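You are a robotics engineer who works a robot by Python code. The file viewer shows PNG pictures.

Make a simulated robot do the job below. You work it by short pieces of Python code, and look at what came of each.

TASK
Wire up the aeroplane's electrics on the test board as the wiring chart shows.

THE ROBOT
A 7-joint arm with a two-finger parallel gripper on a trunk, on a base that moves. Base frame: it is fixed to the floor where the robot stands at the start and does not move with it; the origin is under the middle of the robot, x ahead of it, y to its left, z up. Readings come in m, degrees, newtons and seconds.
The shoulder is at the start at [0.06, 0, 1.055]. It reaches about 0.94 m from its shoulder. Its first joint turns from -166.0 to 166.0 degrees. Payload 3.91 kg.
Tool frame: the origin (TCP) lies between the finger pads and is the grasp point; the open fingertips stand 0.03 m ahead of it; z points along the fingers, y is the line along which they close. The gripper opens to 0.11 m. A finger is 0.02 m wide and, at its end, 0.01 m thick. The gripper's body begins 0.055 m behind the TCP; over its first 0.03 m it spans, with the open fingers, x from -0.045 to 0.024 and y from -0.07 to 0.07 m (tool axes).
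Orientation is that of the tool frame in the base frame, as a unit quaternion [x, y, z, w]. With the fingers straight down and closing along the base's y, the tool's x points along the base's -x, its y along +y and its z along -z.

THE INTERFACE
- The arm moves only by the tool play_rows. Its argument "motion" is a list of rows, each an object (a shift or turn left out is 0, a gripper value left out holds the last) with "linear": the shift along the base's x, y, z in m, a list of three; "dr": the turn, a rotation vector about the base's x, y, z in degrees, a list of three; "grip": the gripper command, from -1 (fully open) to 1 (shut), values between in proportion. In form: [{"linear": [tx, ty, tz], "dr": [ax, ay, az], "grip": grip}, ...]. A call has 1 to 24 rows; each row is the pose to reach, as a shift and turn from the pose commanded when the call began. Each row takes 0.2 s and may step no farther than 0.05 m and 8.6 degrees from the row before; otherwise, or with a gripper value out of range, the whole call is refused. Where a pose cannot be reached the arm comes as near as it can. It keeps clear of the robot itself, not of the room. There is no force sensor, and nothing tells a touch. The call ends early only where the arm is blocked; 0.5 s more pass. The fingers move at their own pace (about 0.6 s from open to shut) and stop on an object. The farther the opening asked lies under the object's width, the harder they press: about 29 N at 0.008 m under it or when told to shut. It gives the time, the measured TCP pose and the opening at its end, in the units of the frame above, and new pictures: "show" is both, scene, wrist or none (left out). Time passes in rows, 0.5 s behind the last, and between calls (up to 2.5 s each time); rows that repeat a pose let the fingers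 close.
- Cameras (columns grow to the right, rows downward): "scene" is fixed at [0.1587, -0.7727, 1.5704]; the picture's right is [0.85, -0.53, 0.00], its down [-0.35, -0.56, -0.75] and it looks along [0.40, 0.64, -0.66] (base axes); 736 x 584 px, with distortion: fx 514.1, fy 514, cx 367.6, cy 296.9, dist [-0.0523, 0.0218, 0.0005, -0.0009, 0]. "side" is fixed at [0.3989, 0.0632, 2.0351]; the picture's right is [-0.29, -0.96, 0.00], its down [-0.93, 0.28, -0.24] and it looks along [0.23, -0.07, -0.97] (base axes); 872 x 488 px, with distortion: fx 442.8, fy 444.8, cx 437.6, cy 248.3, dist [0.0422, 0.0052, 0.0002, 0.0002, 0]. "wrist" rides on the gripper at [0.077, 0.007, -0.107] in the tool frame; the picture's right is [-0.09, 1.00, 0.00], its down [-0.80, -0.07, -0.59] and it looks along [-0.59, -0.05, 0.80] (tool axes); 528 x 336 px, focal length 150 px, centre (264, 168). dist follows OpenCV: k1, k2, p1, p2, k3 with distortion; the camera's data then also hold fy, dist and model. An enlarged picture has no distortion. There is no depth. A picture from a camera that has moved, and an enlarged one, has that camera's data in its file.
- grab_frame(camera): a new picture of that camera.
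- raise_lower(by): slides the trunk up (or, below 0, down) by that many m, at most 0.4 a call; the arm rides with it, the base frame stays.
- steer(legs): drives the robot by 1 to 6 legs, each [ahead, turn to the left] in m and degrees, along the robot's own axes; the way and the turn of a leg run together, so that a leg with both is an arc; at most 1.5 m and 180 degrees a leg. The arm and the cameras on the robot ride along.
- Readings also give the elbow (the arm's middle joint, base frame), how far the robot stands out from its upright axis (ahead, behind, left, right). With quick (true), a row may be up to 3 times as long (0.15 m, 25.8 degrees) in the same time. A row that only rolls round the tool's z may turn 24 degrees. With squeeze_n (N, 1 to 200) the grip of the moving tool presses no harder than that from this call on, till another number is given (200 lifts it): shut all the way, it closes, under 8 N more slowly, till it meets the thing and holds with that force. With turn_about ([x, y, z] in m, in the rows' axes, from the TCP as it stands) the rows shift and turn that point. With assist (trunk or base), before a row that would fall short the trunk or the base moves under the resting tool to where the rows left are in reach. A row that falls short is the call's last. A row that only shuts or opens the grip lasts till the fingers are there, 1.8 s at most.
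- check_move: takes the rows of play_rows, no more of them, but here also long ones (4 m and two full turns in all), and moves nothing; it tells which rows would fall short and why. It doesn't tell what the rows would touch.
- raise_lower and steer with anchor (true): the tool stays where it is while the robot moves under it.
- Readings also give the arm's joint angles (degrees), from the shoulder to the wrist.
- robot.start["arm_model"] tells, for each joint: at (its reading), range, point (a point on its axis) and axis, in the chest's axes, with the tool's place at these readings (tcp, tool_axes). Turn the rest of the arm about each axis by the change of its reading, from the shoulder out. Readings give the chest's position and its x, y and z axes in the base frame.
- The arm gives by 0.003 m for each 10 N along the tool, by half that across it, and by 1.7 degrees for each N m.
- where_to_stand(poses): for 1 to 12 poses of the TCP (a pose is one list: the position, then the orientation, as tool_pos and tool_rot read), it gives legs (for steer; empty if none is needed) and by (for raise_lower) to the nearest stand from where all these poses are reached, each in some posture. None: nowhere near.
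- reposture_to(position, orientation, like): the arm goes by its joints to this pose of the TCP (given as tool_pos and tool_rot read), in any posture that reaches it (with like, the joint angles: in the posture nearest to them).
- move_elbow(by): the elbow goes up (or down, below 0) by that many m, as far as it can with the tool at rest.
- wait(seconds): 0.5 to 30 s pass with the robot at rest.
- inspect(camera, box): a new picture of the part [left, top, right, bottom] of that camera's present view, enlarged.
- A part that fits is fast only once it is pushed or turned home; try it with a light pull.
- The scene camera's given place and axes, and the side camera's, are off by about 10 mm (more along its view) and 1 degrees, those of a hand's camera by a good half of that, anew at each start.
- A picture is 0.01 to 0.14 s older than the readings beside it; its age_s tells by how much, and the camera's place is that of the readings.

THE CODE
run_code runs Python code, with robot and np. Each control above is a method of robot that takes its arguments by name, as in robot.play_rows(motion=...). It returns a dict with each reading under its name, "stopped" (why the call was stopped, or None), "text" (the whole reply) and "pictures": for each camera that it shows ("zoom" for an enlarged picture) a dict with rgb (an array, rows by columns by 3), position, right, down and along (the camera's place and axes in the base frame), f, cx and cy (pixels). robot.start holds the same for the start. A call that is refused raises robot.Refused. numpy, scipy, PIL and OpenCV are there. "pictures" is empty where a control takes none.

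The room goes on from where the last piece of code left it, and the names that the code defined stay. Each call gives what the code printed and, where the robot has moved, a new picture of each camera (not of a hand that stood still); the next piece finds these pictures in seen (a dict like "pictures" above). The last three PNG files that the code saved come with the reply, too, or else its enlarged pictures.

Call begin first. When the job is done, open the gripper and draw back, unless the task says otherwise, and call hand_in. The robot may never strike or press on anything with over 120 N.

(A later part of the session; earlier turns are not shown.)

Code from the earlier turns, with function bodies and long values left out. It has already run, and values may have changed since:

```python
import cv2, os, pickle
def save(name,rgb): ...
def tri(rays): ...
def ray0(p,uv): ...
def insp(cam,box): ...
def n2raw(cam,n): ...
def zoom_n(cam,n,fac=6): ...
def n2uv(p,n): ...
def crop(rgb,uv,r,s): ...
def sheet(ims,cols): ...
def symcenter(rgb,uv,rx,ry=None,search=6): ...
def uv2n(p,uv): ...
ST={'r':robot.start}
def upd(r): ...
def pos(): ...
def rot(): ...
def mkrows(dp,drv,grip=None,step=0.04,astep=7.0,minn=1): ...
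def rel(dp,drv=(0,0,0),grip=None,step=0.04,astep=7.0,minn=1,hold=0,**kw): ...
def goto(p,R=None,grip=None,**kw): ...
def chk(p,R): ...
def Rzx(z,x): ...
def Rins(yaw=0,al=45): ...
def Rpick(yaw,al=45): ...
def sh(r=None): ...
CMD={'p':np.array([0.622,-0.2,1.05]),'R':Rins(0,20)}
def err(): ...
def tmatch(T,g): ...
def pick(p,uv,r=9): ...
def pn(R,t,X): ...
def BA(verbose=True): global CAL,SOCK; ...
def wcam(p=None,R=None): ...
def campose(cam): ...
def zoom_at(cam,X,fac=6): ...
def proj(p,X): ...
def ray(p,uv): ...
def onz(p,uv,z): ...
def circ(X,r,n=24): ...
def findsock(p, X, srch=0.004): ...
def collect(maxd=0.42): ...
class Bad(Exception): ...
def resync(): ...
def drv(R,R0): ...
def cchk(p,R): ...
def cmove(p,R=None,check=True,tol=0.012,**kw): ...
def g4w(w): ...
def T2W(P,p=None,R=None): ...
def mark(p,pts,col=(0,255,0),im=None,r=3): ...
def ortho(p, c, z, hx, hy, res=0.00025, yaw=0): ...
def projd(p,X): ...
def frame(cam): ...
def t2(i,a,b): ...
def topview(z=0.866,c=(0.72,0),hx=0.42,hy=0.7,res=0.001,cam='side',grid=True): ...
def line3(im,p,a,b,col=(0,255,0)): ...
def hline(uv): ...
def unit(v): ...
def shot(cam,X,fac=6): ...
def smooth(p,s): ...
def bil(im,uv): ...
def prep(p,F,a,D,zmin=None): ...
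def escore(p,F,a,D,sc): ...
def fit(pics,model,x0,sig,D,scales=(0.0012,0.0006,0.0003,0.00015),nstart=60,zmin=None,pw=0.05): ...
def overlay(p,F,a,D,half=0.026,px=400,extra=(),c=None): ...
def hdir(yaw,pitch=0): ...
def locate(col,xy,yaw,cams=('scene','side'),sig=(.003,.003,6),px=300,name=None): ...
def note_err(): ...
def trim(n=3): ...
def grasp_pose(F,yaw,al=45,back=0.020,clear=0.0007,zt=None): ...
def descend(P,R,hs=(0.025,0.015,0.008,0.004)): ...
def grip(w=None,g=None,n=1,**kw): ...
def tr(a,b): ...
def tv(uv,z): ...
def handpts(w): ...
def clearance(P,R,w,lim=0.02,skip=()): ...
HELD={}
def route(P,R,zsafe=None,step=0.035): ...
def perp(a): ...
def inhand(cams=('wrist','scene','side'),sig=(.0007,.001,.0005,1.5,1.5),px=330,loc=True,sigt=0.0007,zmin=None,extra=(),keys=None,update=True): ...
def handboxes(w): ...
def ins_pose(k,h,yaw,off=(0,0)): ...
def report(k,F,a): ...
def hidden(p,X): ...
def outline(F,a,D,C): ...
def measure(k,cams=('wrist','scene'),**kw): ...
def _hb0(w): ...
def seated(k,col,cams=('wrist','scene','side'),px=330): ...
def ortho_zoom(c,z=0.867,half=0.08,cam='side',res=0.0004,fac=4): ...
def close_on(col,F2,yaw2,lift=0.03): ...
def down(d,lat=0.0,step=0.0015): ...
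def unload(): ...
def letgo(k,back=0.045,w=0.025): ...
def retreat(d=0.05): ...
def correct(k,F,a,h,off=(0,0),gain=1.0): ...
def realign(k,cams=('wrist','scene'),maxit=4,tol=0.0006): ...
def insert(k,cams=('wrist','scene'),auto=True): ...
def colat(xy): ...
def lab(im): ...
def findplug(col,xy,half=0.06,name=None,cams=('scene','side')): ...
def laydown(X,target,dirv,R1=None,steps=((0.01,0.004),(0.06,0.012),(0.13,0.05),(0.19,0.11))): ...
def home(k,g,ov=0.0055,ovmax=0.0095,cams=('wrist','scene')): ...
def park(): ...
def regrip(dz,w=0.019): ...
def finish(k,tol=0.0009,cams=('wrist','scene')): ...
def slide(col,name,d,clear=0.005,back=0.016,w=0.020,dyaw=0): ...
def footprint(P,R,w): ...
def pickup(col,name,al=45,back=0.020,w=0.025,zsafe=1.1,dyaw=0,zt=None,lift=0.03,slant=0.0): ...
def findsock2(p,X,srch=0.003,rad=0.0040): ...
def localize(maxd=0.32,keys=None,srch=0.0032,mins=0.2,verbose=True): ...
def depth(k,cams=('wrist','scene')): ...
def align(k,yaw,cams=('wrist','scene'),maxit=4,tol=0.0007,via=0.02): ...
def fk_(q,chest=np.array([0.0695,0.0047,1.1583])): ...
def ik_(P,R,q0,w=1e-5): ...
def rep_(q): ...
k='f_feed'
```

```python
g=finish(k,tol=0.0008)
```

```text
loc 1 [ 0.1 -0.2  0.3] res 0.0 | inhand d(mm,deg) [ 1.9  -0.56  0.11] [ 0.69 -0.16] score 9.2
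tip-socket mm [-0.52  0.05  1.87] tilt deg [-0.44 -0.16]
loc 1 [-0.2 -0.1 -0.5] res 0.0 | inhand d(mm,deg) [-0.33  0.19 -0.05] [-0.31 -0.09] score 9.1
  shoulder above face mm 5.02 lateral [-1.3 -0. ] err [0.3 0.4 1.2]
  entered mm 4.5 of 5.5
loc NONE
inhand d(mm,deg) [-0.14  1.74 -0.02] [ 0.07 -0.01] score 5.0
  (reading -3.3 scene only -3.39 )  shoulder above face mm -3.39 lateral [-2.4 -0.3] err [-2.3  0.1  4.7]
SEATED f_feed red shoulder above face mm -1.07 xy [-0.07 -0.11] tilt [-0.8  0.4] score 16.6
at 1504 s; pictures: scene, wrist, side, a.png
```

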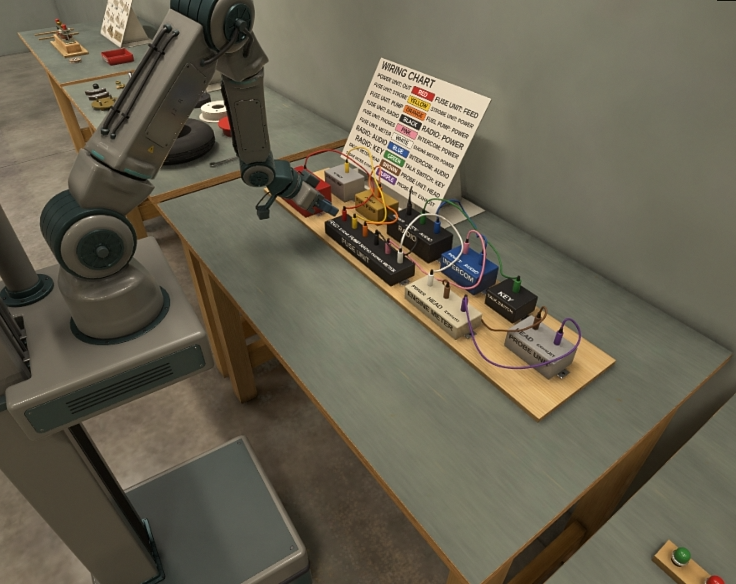

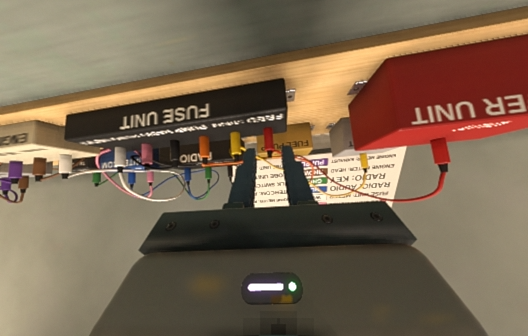

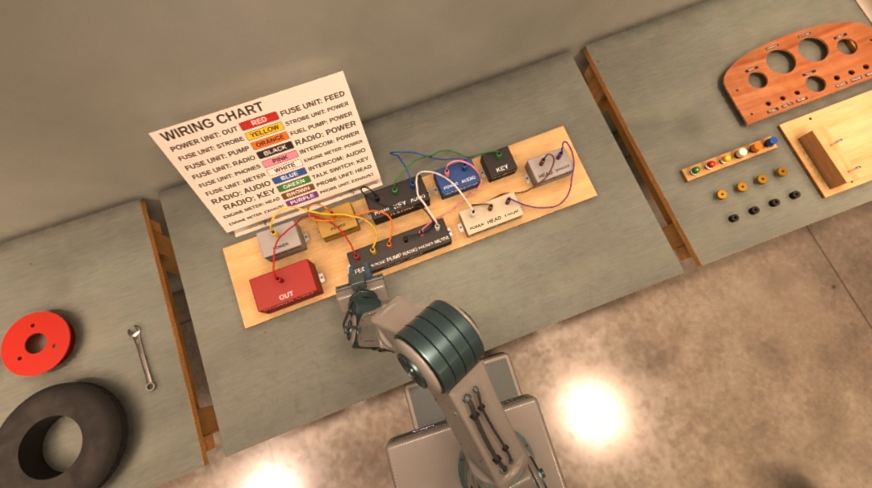

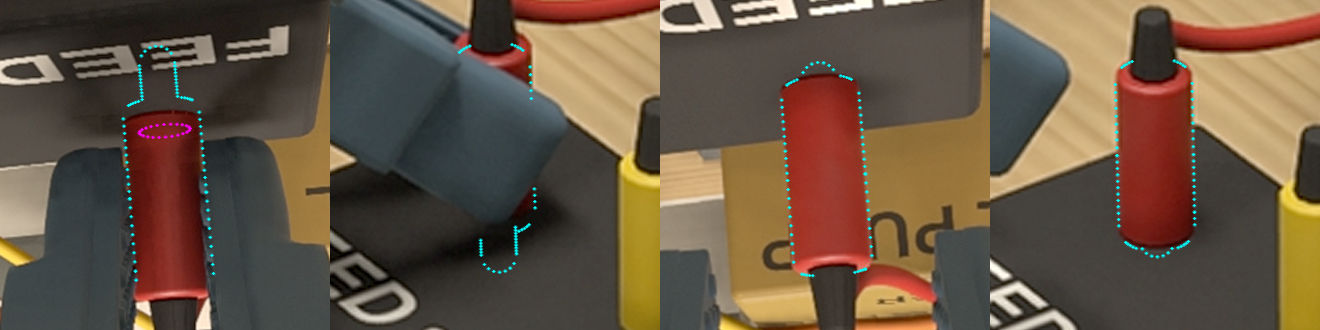

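```python
retreat(0.05); park()
cmove((0.30,-0.42,1.36),step=0.03)
ALL=[('out','red'),('f_feed','red'),('f_strobe','yellow'),('strobe_power','yellow'),('f_pump','orange'),('pump_power','orange'),('f_radio','black'),('radio_power','black'),('f_phones','pink'),('ic_power','pink'),('f_meter','white'),('em_power','white'),('radio_audio','blue'),('ic_audio','blue'),('radio_key','green'),('talk_key','green'),('em_head','brown'),('probe_head','brown'),('em_ex','purple'),('probe_ex','purple')]
```

```text
parked [55.7, 6.8, -1.3, 100.5, 3.2, 68.8, -37.8]
at 1515 s; pictures: scene, wrist, side
```

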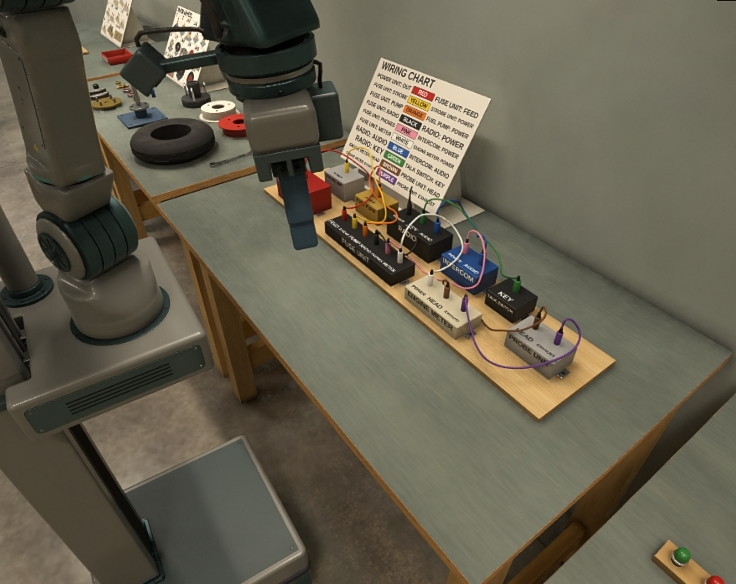

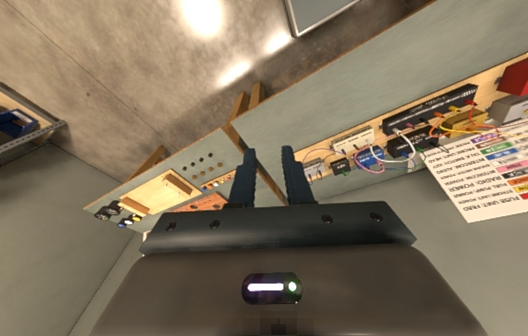

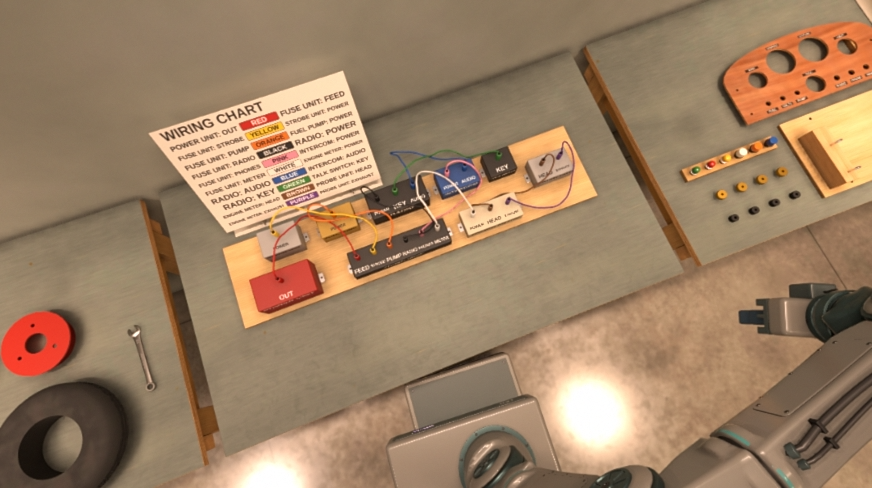

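```python
cmove((0.22,-0.42,1.30),step=0.03)
tiles=[]
for kk,c in ALL:
    seated(kk,c,cams=('scene','side'))
    p=shot('scene',SOCK[kk]+np.array([0,0,0.014]),6)
    h,w_=p['rgb'].shape[:2]
    t=p['rgb'][h//2-75:h//2+75,w_//2-60:w_//2+60].astype(float)
    t=np.clip(255*(t/255)**0.7,0,255).astype(np.uint8)
    t=cv2.resize(t,None,fx=2,fy=2,interpolation=cv2.INTER_CUBIC)
    cv2.putText(t,kk,(3,16),cv2.FONT_HERSHEY_SIMPLEX,0.55,(0,255,255),2)
    tiles.append(t)
save('a.png',np.vstack([np.hstack(tiles[i:i+5]) for i in (0,5)]))
save('b.png',np.vstack([np.hstack(tiles[i:i+5]) for i in (10,15)]))
save('c.png',shot('scene',np.array([0.87,0.27,1.02]),3.2)['rgb'])
```

```text
SEATED out red shoulder above face mm -0.79 xy [ 0.04 -0.11] tilt [0.1 0.7] score 13.1
SEATED f_feed red shoulder above face mm -0.72 xy [-0.06  0.01] tilt [-1.1  0.4] score 18.0
SEATED f_strobe yellow shoulder above face mm -0.75 xy [-0.01  0.01] tilt [-1.2 -0.2] score 18.6
SEATED strobe_power yellow shoulder above face mm -0.78 xy [0.1  0.07] tilt [-0.7 -0.3] score 17.9
SEATED f_pump orange shoulder above face mm -0.71 xy [0.01 0.07] tilt [-0.7 -0.3] score 17.8
SEATED pump_power orange shoulder above face mm -0.82 xy [ 0.02 -0.08] tilt [-0.2 -0.7] score 13.4
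SEATED f_radio black shoulder above face mm -0.72 xy [-0.1  -0.05] tilt [-1.8 -0.9] score 11.0
SEATED radio_power black shoulder above face mm -0.56 xy [-0.05 -0.03] tilt [-0.7 -0.6] score 10.5
SEATED f_phones pink shoulder above face mm -0.15 xy [-0.24 -0.08] tilt [-1.4 -0.4] score 12.9
SEATED ic_power pink shoulder above face mm -0.31 xy [ 0.1  -0.04] tilt [-1.5  0.1] score 15.8
SEATED f_meter white shoulder above face mm -0.18 xy [-0.06 -0.1 ] tilt [-0.4 -0.4] score 17.9
SEATED em_power white shoulder above face mm -0.72 xy [ 0.02 -0.02] tilt [-1.8  0.5] score 6.4
SEATED radio_audio blue shoulder above face mm -0.65 xy [-0.03 -0.07] tilt [-0.6 -0.4] score 16.3
SEATED ic_audio blue shoulder above face mm -0.76 xy [ 0.03 -0.03] tilt [-0.4  0.2] score 11.2
SEATED radio_key green shoulder above face mm -0.65 xy [-0.   -0.05] tilt [-0.7 -0. ] score 11.5
SEATED talk_key green shoulder above face mm -0.8 xy [-0.05  0.13] tilt [-0.1 -0.5] score 12.8
SEATED em_head brown shoulder above face mm -0.63 xy [-0.05  0.06] tilt [-0.8  0.3] score 15.9
SEATED probe_head brown shoulder above face mm -0.52 xy [0.03 0.08] tilt [-0.6 -0.4] score 15.8
SEATED em_ex purple shoulder above face mm -0.51 xy [ 0.03 -0.04] tilt [-1.1  0.2] score 15.8
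SEATED probe_ex purple shoulder above face mm -0.67 xy [ 0.09 -0.01] tilt [-0.7 -0.1] score 16.7
at 1517 s; pictures: scene, wrist, side, a.png, b.png, c.png
```

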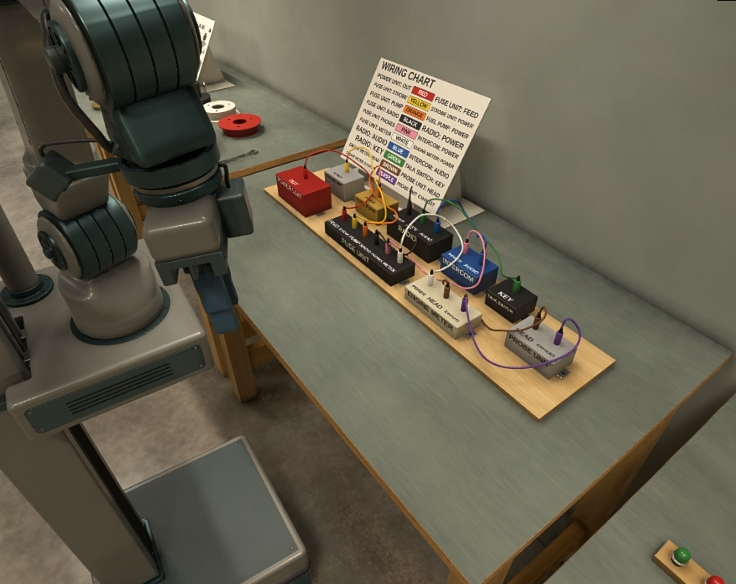

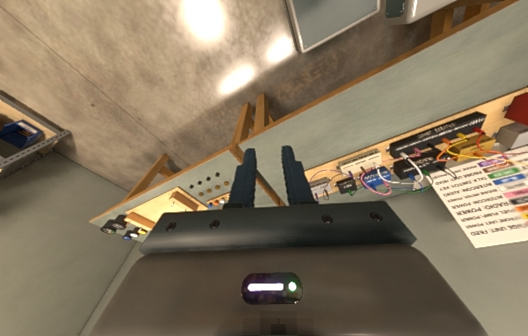

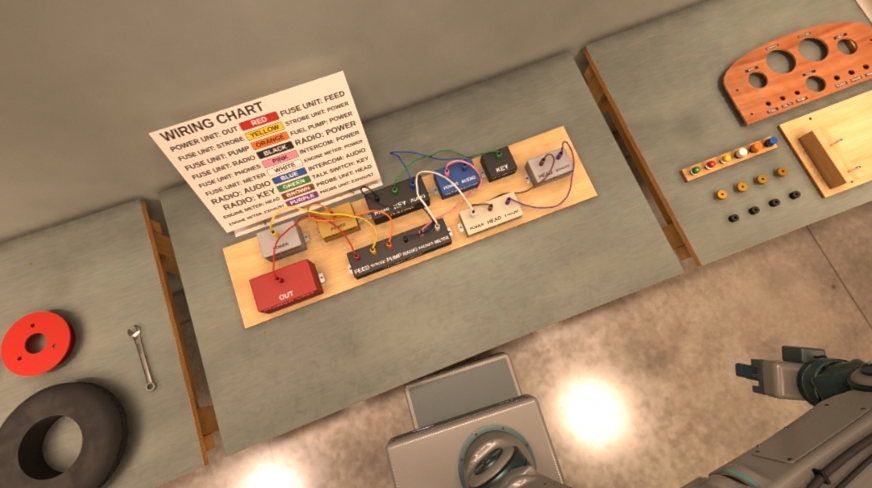

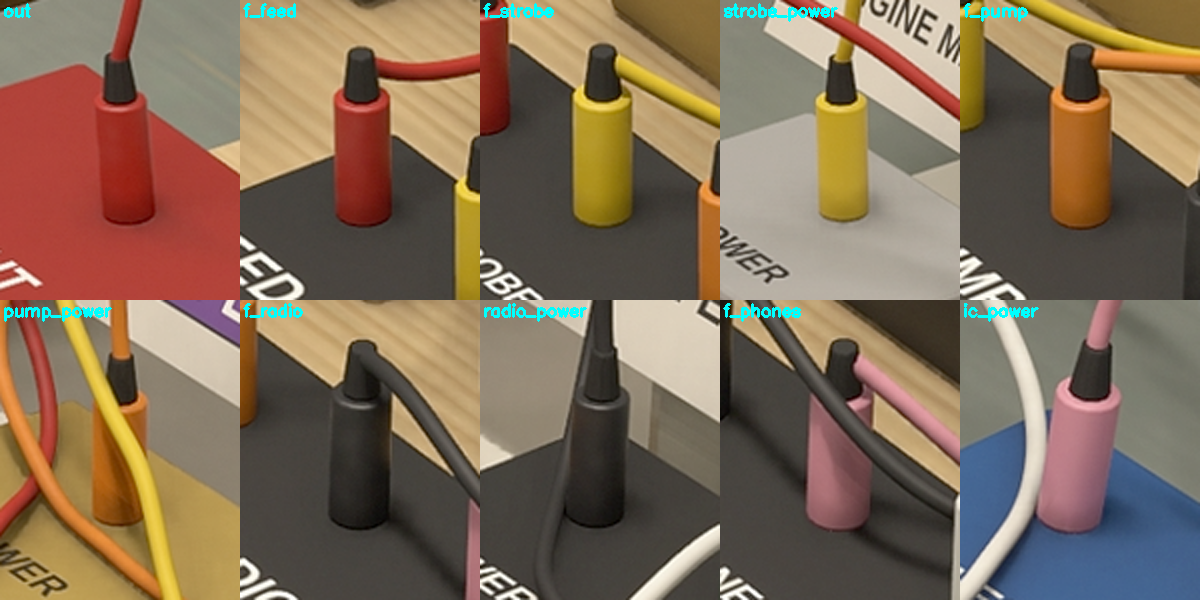

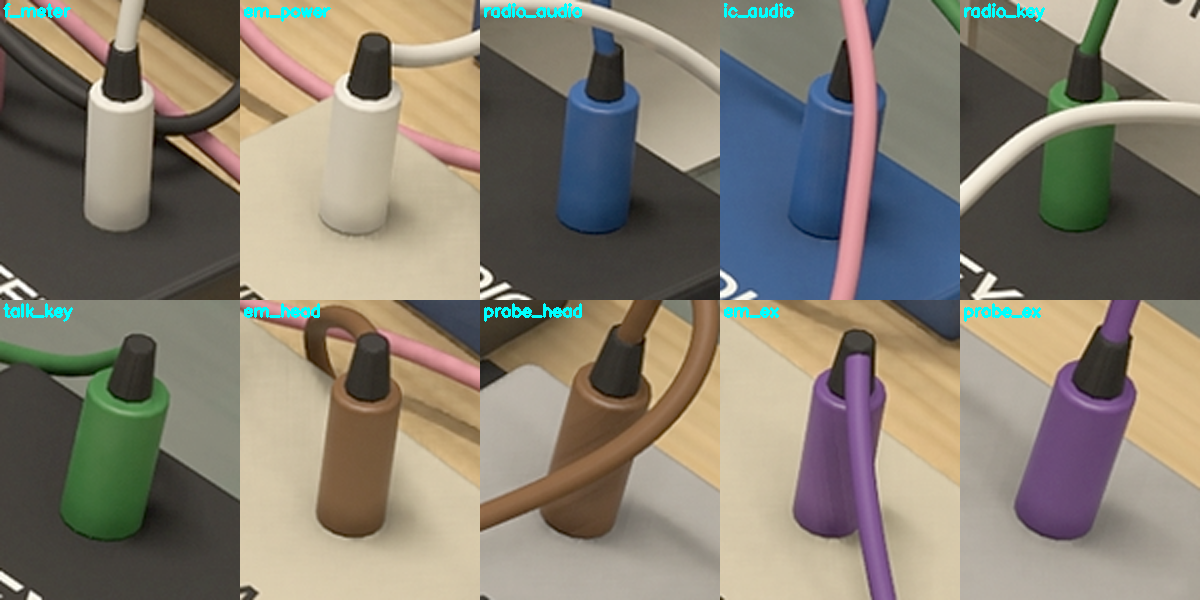

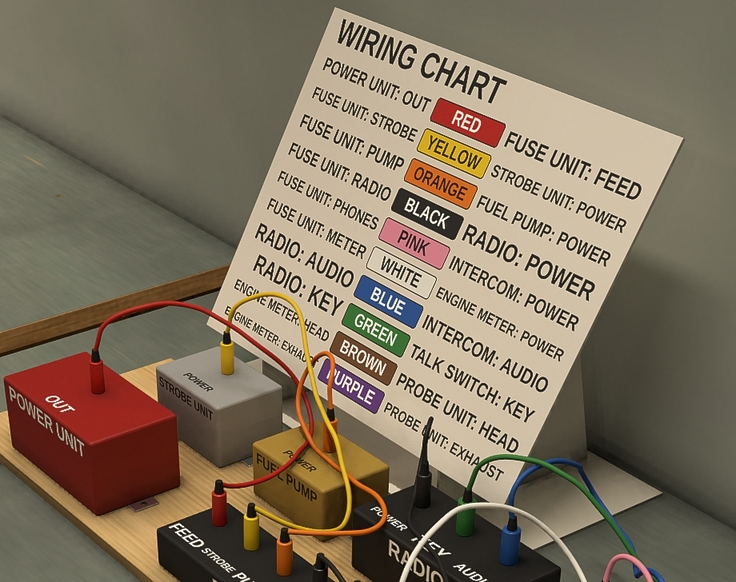

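```python
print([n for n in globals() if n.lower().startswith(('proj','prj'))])
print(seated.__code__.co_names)
p=shot('scene',SOCK['f_meter']+np.array([0,0,0.014]),6); print([k_ for k_ in p.keys()])
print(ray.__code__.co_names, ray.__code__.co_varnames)
```

```text
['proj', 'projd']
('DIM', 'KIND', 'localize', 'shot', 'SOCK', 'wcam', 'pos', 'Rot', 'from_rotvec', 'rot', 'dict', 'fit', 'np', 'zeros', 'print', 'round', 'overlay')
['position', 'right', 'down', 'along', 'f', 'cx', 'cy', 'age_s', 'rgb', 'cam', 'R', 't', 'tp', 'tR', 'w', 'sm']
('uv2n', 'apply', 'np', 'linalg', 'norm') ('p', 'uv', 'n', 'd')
at 1517 s; pictures: 2814_zoom.png
```

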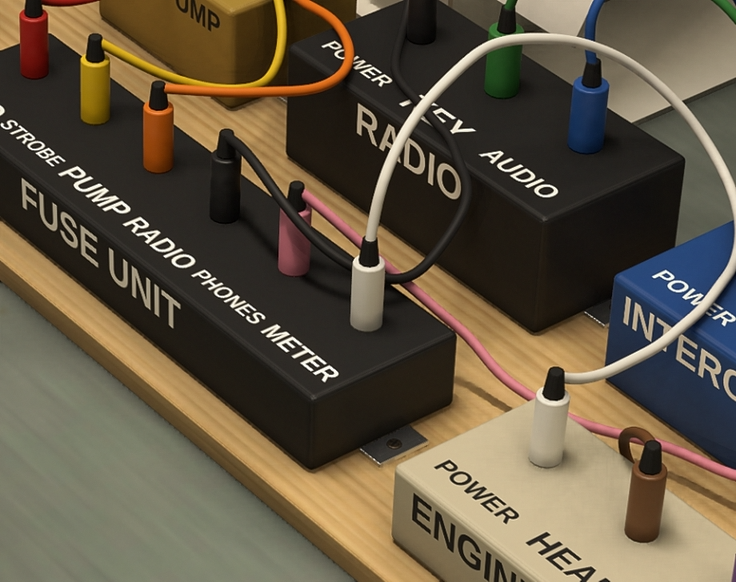

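```python
from scipy.ndimage import map_coordinates as mc_, gaussian_filter1d as gf_
def prof(kk,rad,z0,z1,N=3):
    S=SOCK[kk]; acc=[]
    zs=np.arange(z0,z1,0.00005)
    for _ in range(N):
        p=shot('scene',S+np.array([0,0,0.014]),6)
        d=p['t']-S; a0=np.arctan2(d[1],d[0])
        img=p['rgb'].astype(float).max(2)
        for da in np.radians([-30,-15,0,15,30]):
            P=S+np.c_[np.full(len(zs),rad*np.cos(a0+da)),np.full(len(zs),rad*np.sin(a0+da)),zs]
            uv=proj(p,P)
            acc.append(mc_(img,[uv[:,1],uv[:,0]],order=1))
    return zs,np.mean(acc,0)
for kk in ('out','f_feed','f_strobe','f_pump','f_phones','f_meter','ic_power','em_power','strobe_power'):
    zs,v=prof(kk,0.0035,0.024,0.033,1); g=gf_(v,3,order=1); zb=zs[np.argmin(g)]
    zs,v=prof(kk,0.0059,-0.004,0.004,1); g=gf_(v,3,order=1); zl=zs[np.argmax(np.abs(g))]
    print(kk,'boot edge',round(zb*1000,2),'lower edge',round(zl*1000,2))
save('a.png',np.zeros((8,8,3),np.uint8))
```

```text
out boot edge 27.4 lower edge -0.4
f_feed boot edge 27.5 lower edge 0.45
f_strobe boot edge 27.8 lower edge 0.35
f_pump boot edge 27.75 lower edge 0.5
f_phones boot edge 27.65 lower edge 0.45
f_meter boot edge 27.8 lower edge 0.4
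ic_power boot edge 28.05 lower edge 0.75
em_power boot edge 28.4 lower edge -0.15
strobe_power boot edge 27.6 lower edge -0.4
at 1517 s; pictures: a.png
```

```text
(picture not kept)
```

```python
def to_plug(kk,yaw,hgt=0.020):
    R=Rins(yaw,45)
    Ft=np.array([0.0066,0,0.041])+np.array([0.7071,0,0.7071])*(hgt-0.0195)
    P=SOCK[kk]-R.apply(Ft)
    print(kk,clearance(P,R,0.025))
    return P,R
cmove((0.38,-0.36,1.26),step=0.03)
P,R=to_plug('out',5)
grip(w=0.025)
Pb=P-0.07*R.apply([0,0,1])
cmove((0.56,0.0,1.22),Rins(0,30),step=0.035)
cmove((Pb[0],Pb[1],1.14),R,step=0.035)
cmove(Pb,R,step=0.02)
cmove(P-0.03*R.apply([0,0,1]),R,step=0.01)
print(ST['r']['joint angles'],err())
a=shot('wrist',SOCK['out']+np.array([0,0,0.014]),4)
```

```text
out {'finger/power': 5.9, 'finger/plug out': 5.5}
[-15.6, 49.0, 40.1, 107.0, -109.4, 51.1, 123.0] (array([-0.7,  0.7,  1.3]), array([-0.12, -0.23,  0.41]))
at 1527 s; pictures: scene, wrist, side, 2844_zoom.png
```

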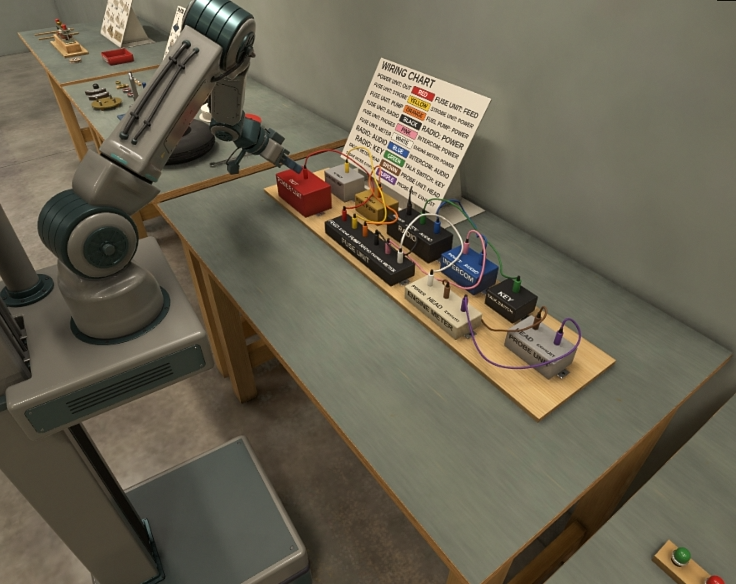

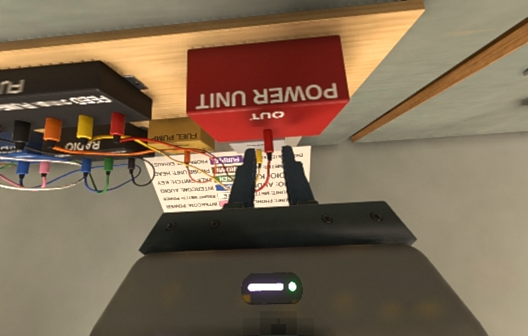

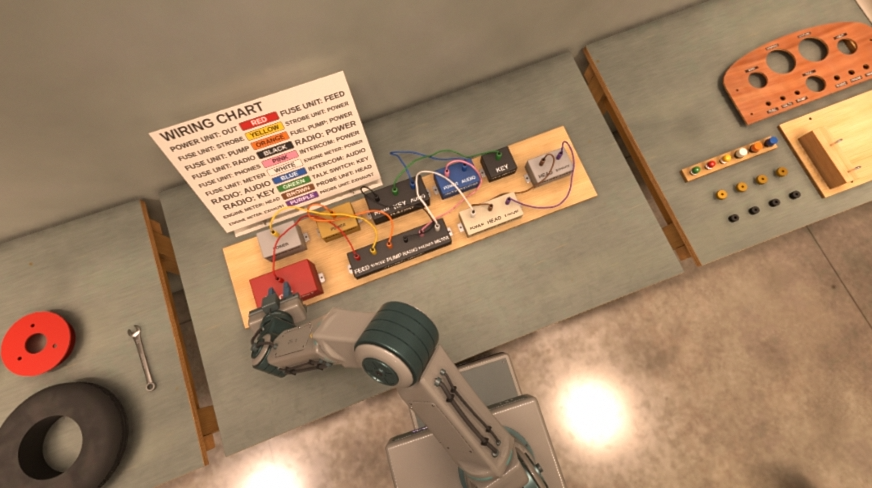

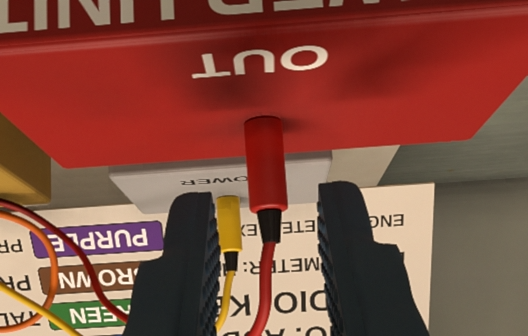

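```python
cmove(P,R,step=0.006,hold=2)
r=robot.play_rows(motion=[{'grip':1}]*10,squeeze_n=2); upd(r); print('width',r['width'])
def pr(kk):
    out_=[]
    for cam,f in (('wrist',5),('scene',6)):
        p=shot(cam,SOCK[kk]+np.array([0,0,0.014]),f); h,w_=p['rgb'].shape[:2]
        t=p['rgb'][h//2-160:h//2+160,w_//2-160:w_//2+160] if cam=='wrist' else cv2.resize(p['rgb'][h//2-80:h//2+80,w_//2-80:w_//2+80],None,fx=2,fy=2,interpolation=cv2.INTER_CUBIC)
        out_.append(np.clip(255*(t/255.)**0.7,0,255).astype(np.uint8))
    return out_
t0=pr('out')
rows=[{'linear':[0,0,0.001*i],'grip':1} for i in range(1,8)]+[{'linear':[0,0,0.007],'grip':1}]*3
r=robot.play_rows(motion=rows); upd(r); CMD['p']=CMD['p']+np.array([0,0,0.007])
print('width',r['width'],err())
t1=pr('out')
save('a.png',np.hstack(t0+t1))
```

```text
width 0.0114
width 0.0119 (array([-0.3,  0.7,  1. ]), array([-0.14,  0.28,  0.4 ]))
at 1535 s; pictures: scene, wrist, side, a.png
```

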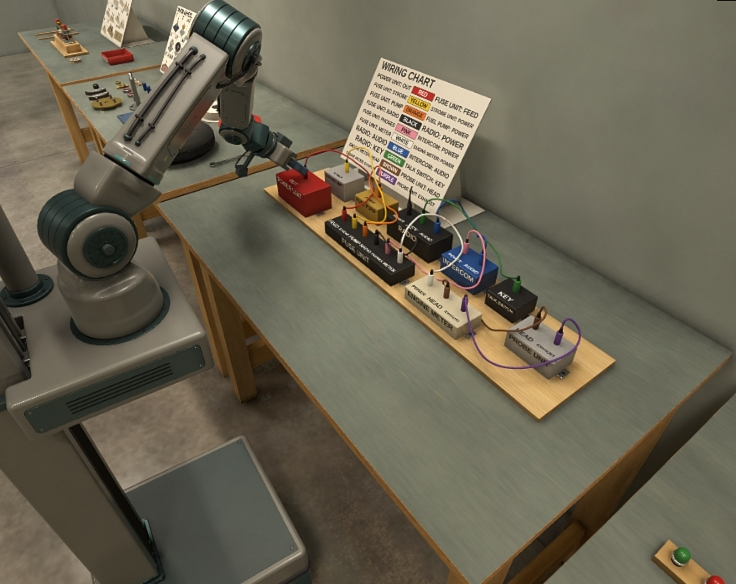

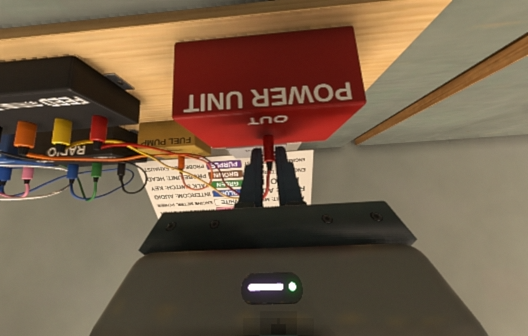

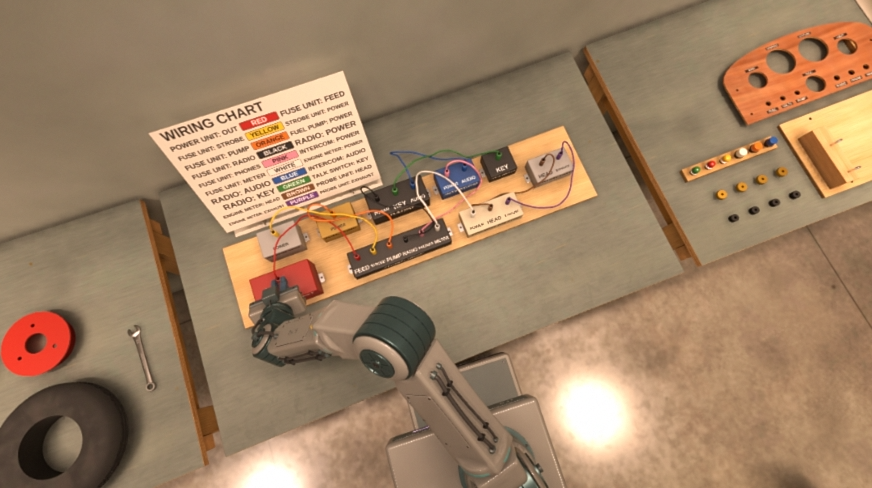

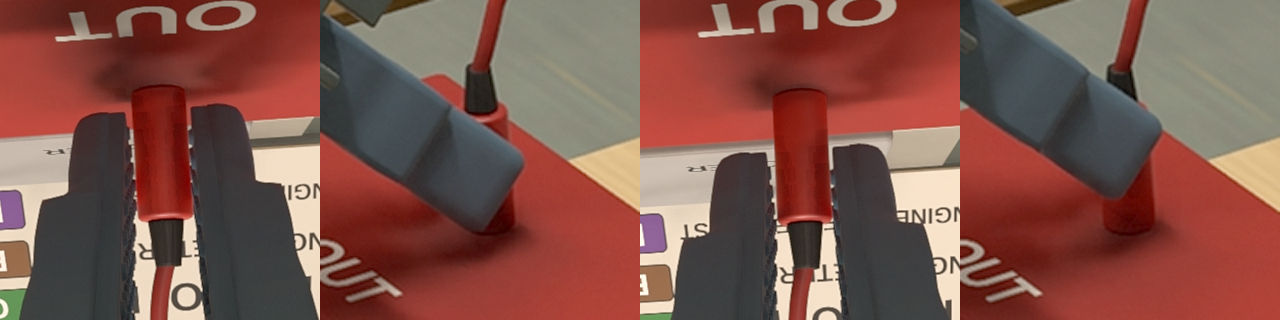

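```python
def leave(R):
    grip(w=0.025)
    cmove(CMD['p']-0.07*R.apply([0,0,1]),R,step=0.012)
def pulltest(kk,yaw):
    P,R=to_plug(kk,yaw); z=R.apply([0,0,1]); Pb=P-0.07*z
    c=CMD['p'].copy()
    cmove((c[0],c[1],max(c[2],1.10)),step=0.03)
    cmove((Pb[0],Pb[1],1.10),R,step=0.03)
    cmove(Pb,R,step=0.02); cmove(P-0.03*z,R,step=0.012); cmove(P,R,step=0.006,hold=2)
    r=robot.play_rows(motion=[{'grip':1}]*10,squeeze_n=2); upd(r); w0=r['width']
    t0=pr(kk)
    r=robot.play_rows(motion=rows); upd(r); CMD['p']=CMD['p']+np.array([0,0,0.007])
    print(kk,'width',w0,r['width'],err()); t1=pr(kk)
    leave(R)
    return np.hstack(t0+t1)
leave(R); print('width',ST['r']['width'])
seated('out','red',cams=('scene','side'))
im1=pulltest('f_feed',0); seated('f_feed','red',cams=('scene','side'))
save('a.png',im1); print(ST['r']['joint angles'])
```

```text
width 0.0255
SEATED out red shoulder above face mm -0.67 xy [ 0.07 -0.21] tilt [-0.1  1.8] score 13.0
f_feed {'finger/fuse': 5.9, 'finger/plug f_strobe': 12.4, 'finger/plug f_feed': 5.5}
f_feed width 0.0113 0.0117 (array([-0.3,  0.1, -0.6]), array([-0.11,  0.08,  0.57]))
SEATED f_feed red shoulder above face mm -0.55 xy [-0.28 -0.06] tilt [0.7 0.5] score 17.8
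[7.4, 39.4, 42.3, 130.8, -126.6, 48.0, 137.4]
at 1553 s; pictures: scene, wrist, side, a.png
```

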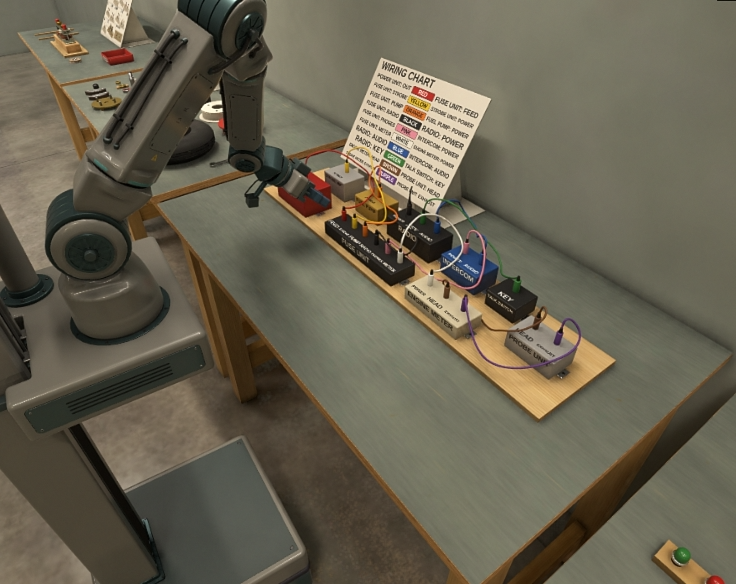

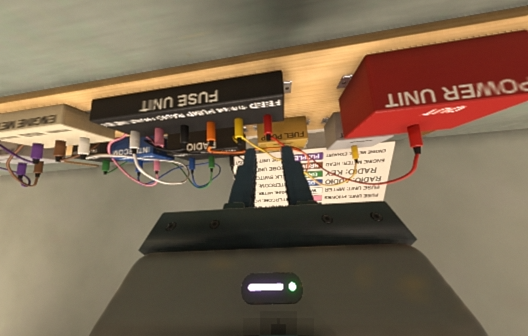

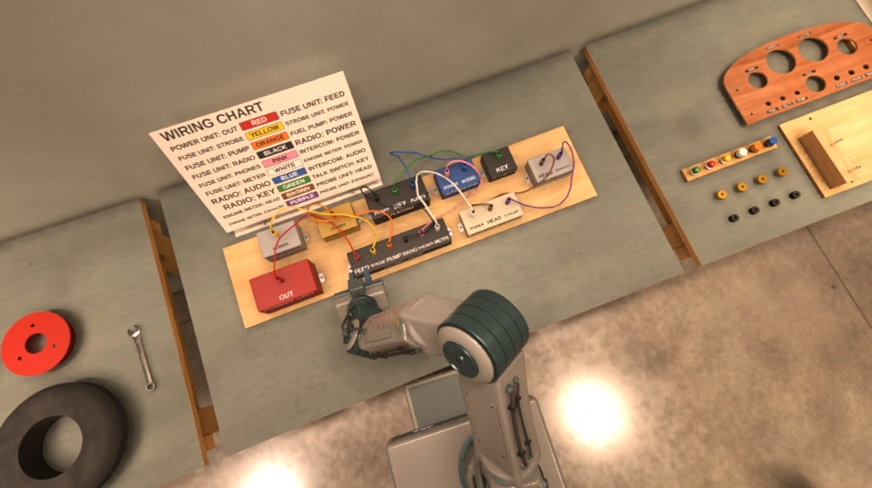

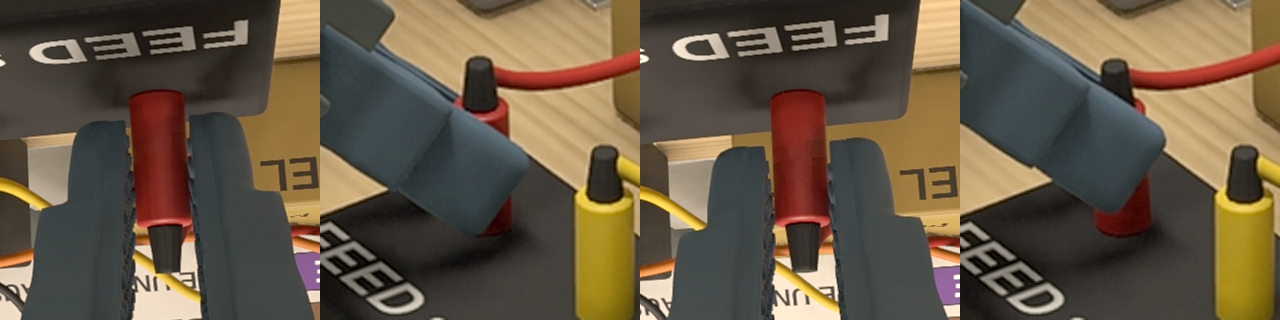

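```python
def repress(kk,yaw,go=True):
    P,R=to_plug(kk,yaw,hgt=0.024); z=R.apply([0,0,1]); Pb=P-0.065*z
    if go:
        c=CMD['p'].copy()
        cmove((c[0],c[1],max(c[2],1.11)),step=0.03)
        cmove((Pb[0],Pb[1],1.11),R,step=0.03)
    cmove(Pb,R,step=0.02); cmove(P-0.03*z,R,step=0.012); cmove(P,R,step=0.006,hold=2)
    r=robot.play_rows(motion=[{'grip':1}]*8,squeeze_n=8); upd(r); w0=r['width']
    r=robot.play_rows(motion=[{'linear':[0,0,-0.001*i],'grip':1} for i in range(1,6)]+[{'linear':[0,0,-0.005],'grip':1}]*2); upd(r); CMD['p']=CMD['p']-np.array([0,0,0.005])
    print(kk,'width',w0,r['width'],err())
    leave(R)
repress('f_feed',0,go=False); seated('f_feed','red',cams=('scene','side'))
repress('out',5); seated('out','red',cams=('scene','side'))
save('a.png',np.hstack(pr('out')+pr('f_feed')))
```

```text
f_feed {'finger/fuse': 9.9, 'finger/plug f_strobe': 12.4, 'finger/plug f_feed': 5.5}
f_feed width 0.0111 0.0111 (array([-0.5,  0.6,  5.7]), array([-0.18, -0.65,  0.42]))
SEATED f_feed red shoulder above face mm -0.68 xy [-0.39  0.08] tilt [ 1.9 -0.2] score 17.7
out {'finger/power': 9.9, 'finger/plug out': 5.5}
out width 0.011 0.011 (array([1.5, 1.8, 4.4]), array([-0.17, -0.59,  0.26]))
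SEATED out red shoulder above face mm -0.69 xy [ 0.12 -0.18] tilt [-0.4  1. ] score 13.0
at 1578 s; pictures: scene, wrist, side, a.png
```

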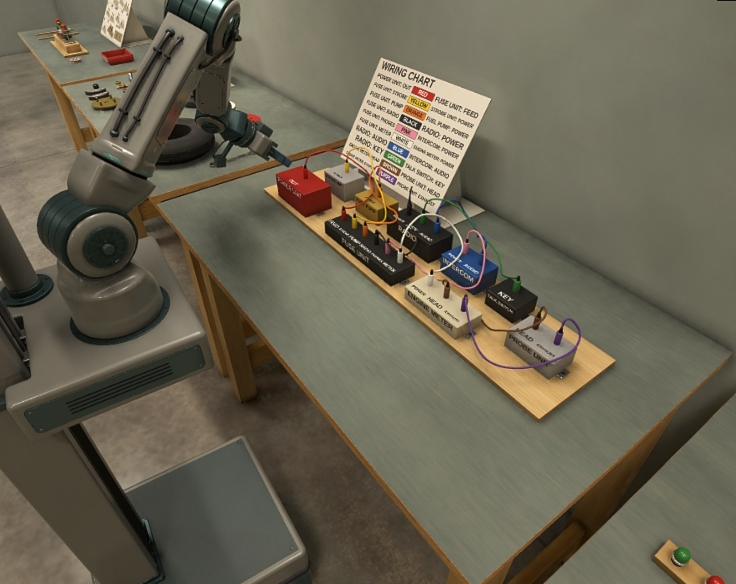

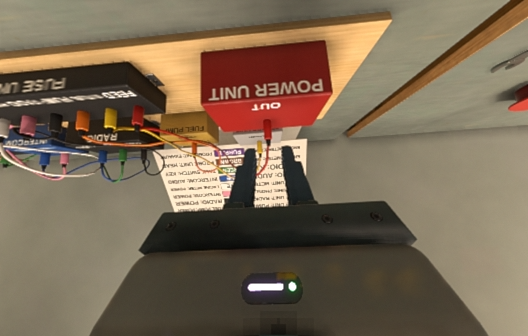

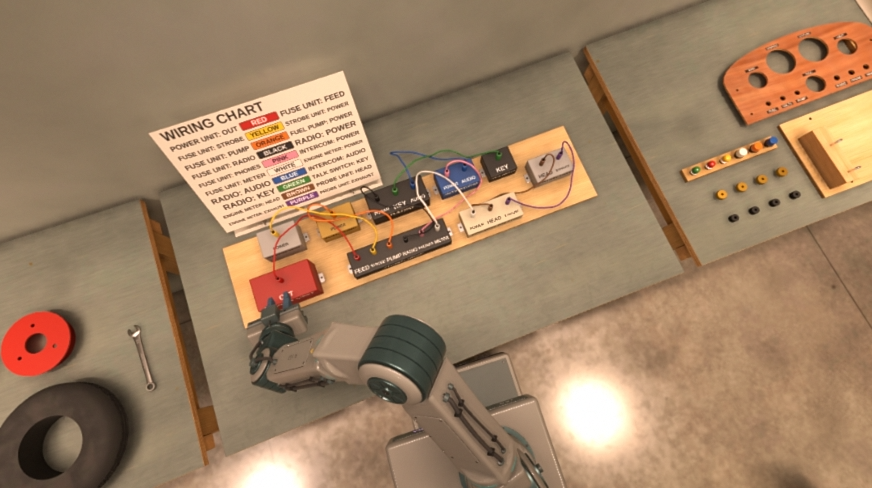

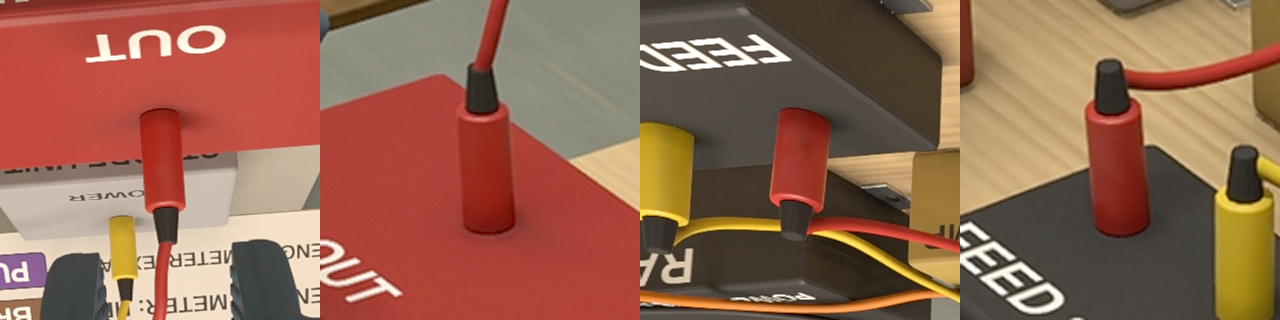

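```python
kk='f_feed'
P,R=to_plug(kk,0,hgt=0.022); z=R.apply([0,0,1]); Pb=P-0.065*z
c=CMD['p'].copy()
cmove((c[0],c[1],1.11),step=0.03); cmove((Pb[0],Pb[1],1.11),R,step=0.03)
cmove(Pb,R,step=0.02); cmove(P-0.03*z,R,step=0.012); cmove(P,R,step=0.006,hold=2)
r=robot.play_rows(motion=[{'grip':1}]*8,squeeze_n=12); upd(r)
seq=[(0.0005,0),(0.001,-0.001),(0.0015,-0.002),(0.002,-0.003),(0.0025,-0.004),(0.0025,-0.004),(0.0025,-0.004),(0.002,-0.003),(0.0015,-0.002),(0.0012,-0.001),(0.0012,-0.001)]
r=robot.play_rows(motion=[{'linear':[a_,0,b_],'grip':1} for a_,b_ in seq]); upd(r); CMD['p']=CMD['p']+np.array([0.0012,0,-0.001])
print(r['width'],err())
leave(R)
seated('f_feed','red',cams=('scene','side')); seated('f_strobe','yellow',cams=('scene','side'))
save('a.png',np.hstack(pr('f_feed')))
```

```text
f_feed {'finger/fuse': 7.9, 'finger/plug f_strobe': 12.4, 'finger/plug f_feed': 5.5}
0.011 (array([0.6, 1.2, 2.1]), array([-0.03, -0.39,  0.36]))
SEATED f_feed red shoulder above face mm -0.69 xy [-0.06  0.04] tilt [-1.6  0.3] score 18.0
SEATED f_strobe yellow shoulder above face mm -0.76 xy [-0.02  0.01] tilt [-1.3 -0.2] score 18.5
at 1592 s; pictures: scene, wrist, side, a.png
```

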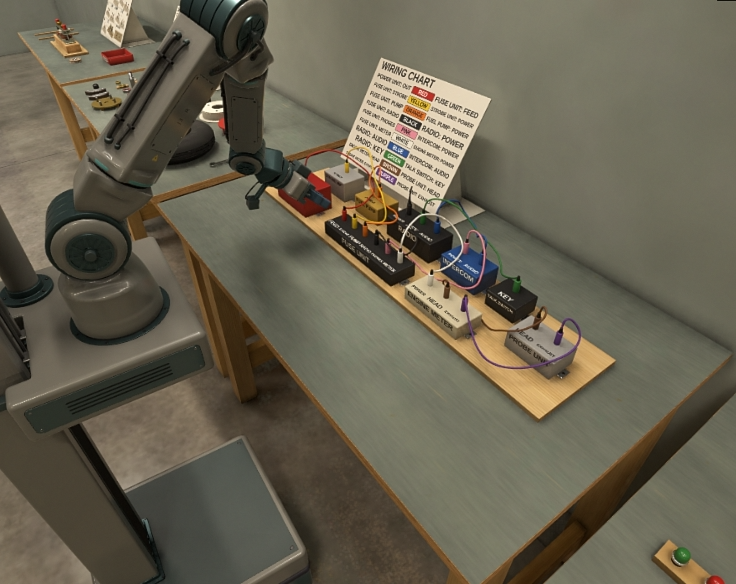

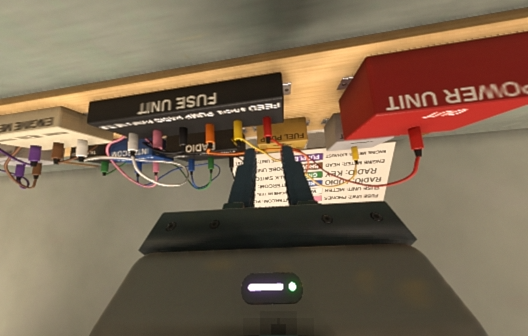

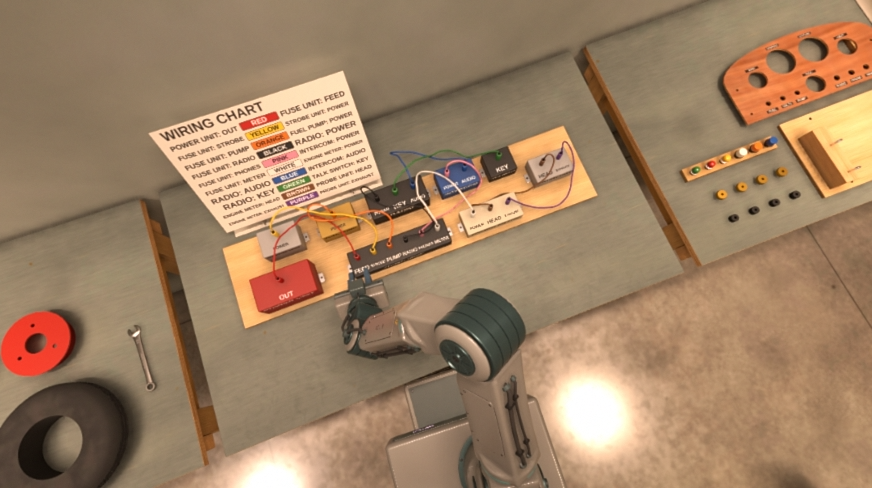

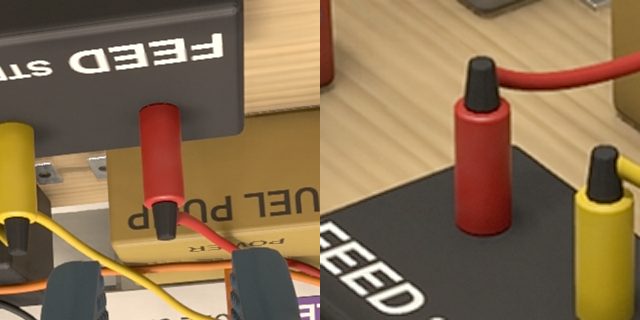

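```python
retreat(0.04); park()
cmove((0.22,-0.42,1.30),step=0.03)
r=robot.play_rows(motion=[{'grip':-1}]*5,squeeze_n=200); upd(r); print('width',r['width'])
upd(robot.wait(seconds=10))
for kk,c in ALL: seated(kk,c,cams=('scene','side'))
save('a.png',shot('side',np.array([0.74,0.20,0.92]),4)['rgb'])
save('b.png',shot('side',np.array([0.77,-0.20,0.92]),4)['rgb'])
save('c.png',shot('scene',np.array([0.75,-0.10,0.92]),2.2)['rgb'])
```

```text
parked [22.8, 8.0, -38.0, 100.7, 9.0, 69.4, -43.4]
width 0.1097
SEATED out red shoulder above face mm -0.71 xy [ 0.13 -0.17] tilt [-0.4  1. ] score 12.9
SEATED f_feed red shoulder above face mm -0.7 xy [-0.06  0.05] tilt [-1.6  0.3] score 18.0
SEATED f_strobe yellow shoulder above face mm -0.74 xy [-0.01  0.01] tilt [-1.2 -0.2] score 18.6
SEATED strobe_power yellow shoulder above face mm -0.79 xy [0.1  0.06] tilt [-0.7 -0.3] score 17.9
SEATED f_pump orange shoulder above face mm -0.7 xy [0.01 0.05] tilt [-0.7 -0.4] score 17.8
SEATED pump_power orange shoulder above face mm -0.78 xy [ 0.07 -0.09] tilt [-0.1 -0.9] score 13.4
SEATED f_radio black shoulder above face mm -0.73 xy [-0.1  -0.05] tilt [-1.9 -0.9] score 11.0
SEATED radio_power black shoulder above face mm -0.56 xy [-0.08 -0.03] tilt [-0.8 -0.6] score 10.5
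SEATED f_phones pink shoulder above face mm -0.15 xy [-0.24 -0.08] tilt [-1.4 -0.3] score 12.9
SEATED ic_power pink shoulder above face mm -0.33 xy [ 0.1  -0.04] tilt [-1.5  0.1] score 15.8
SEATED f_meter white shoulder above face mm -0.18 xy [-0.05 -0.1 ] tilt [-0.4 -0.3] score 17.9
SEATED em_power white shoulder above face mm -0.76 xy [ 0.03 -0.01] tilt [-1.8  0.5] score 6.4
SEATED radio_audio blue shoulder above face mm -0.65 xy [-0.03 -0.07] tilt [-0.7 -0.4] score 16.3
SEATED ic_audio blue shoulder above face mm -0.76 xy [ 0.03 -0.03] tilt [-0.4  0.2] score 11.2
SEATED radio_key green shoulder above face mm -0.6 xy [ 0.   -0.03] tilt [-0.7  0. ] score 11.5
SEATED talk_key green shoulder above face mm -0.8 xy [-0.06  0.13] tilt [-0.1 -0.5] score 12.8
SEATED em_head brown shoulder above face mm -0.62 xy [-0.03  0.05] tilt [-0.7  0.3] score 15.9
SEATED probe_head brown shoulder above face mm -0.53 xy [0.04 0.08] tilt [-0.6 -0.4] score 15.8
SEATED em_ex purple shoulder above face mm -0.52 xy [ 0.03 -0.04] tilt [-1.1  0.1] score 15.8
SEATED probe_ex purple shoulder above face mm -0.67 xy [ 0.09 -0.01] tilt [-0.7 -0.1] score 16.7
at 1611 s; pictures: scene, wrist, side, a.png, b.png, c.png
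```

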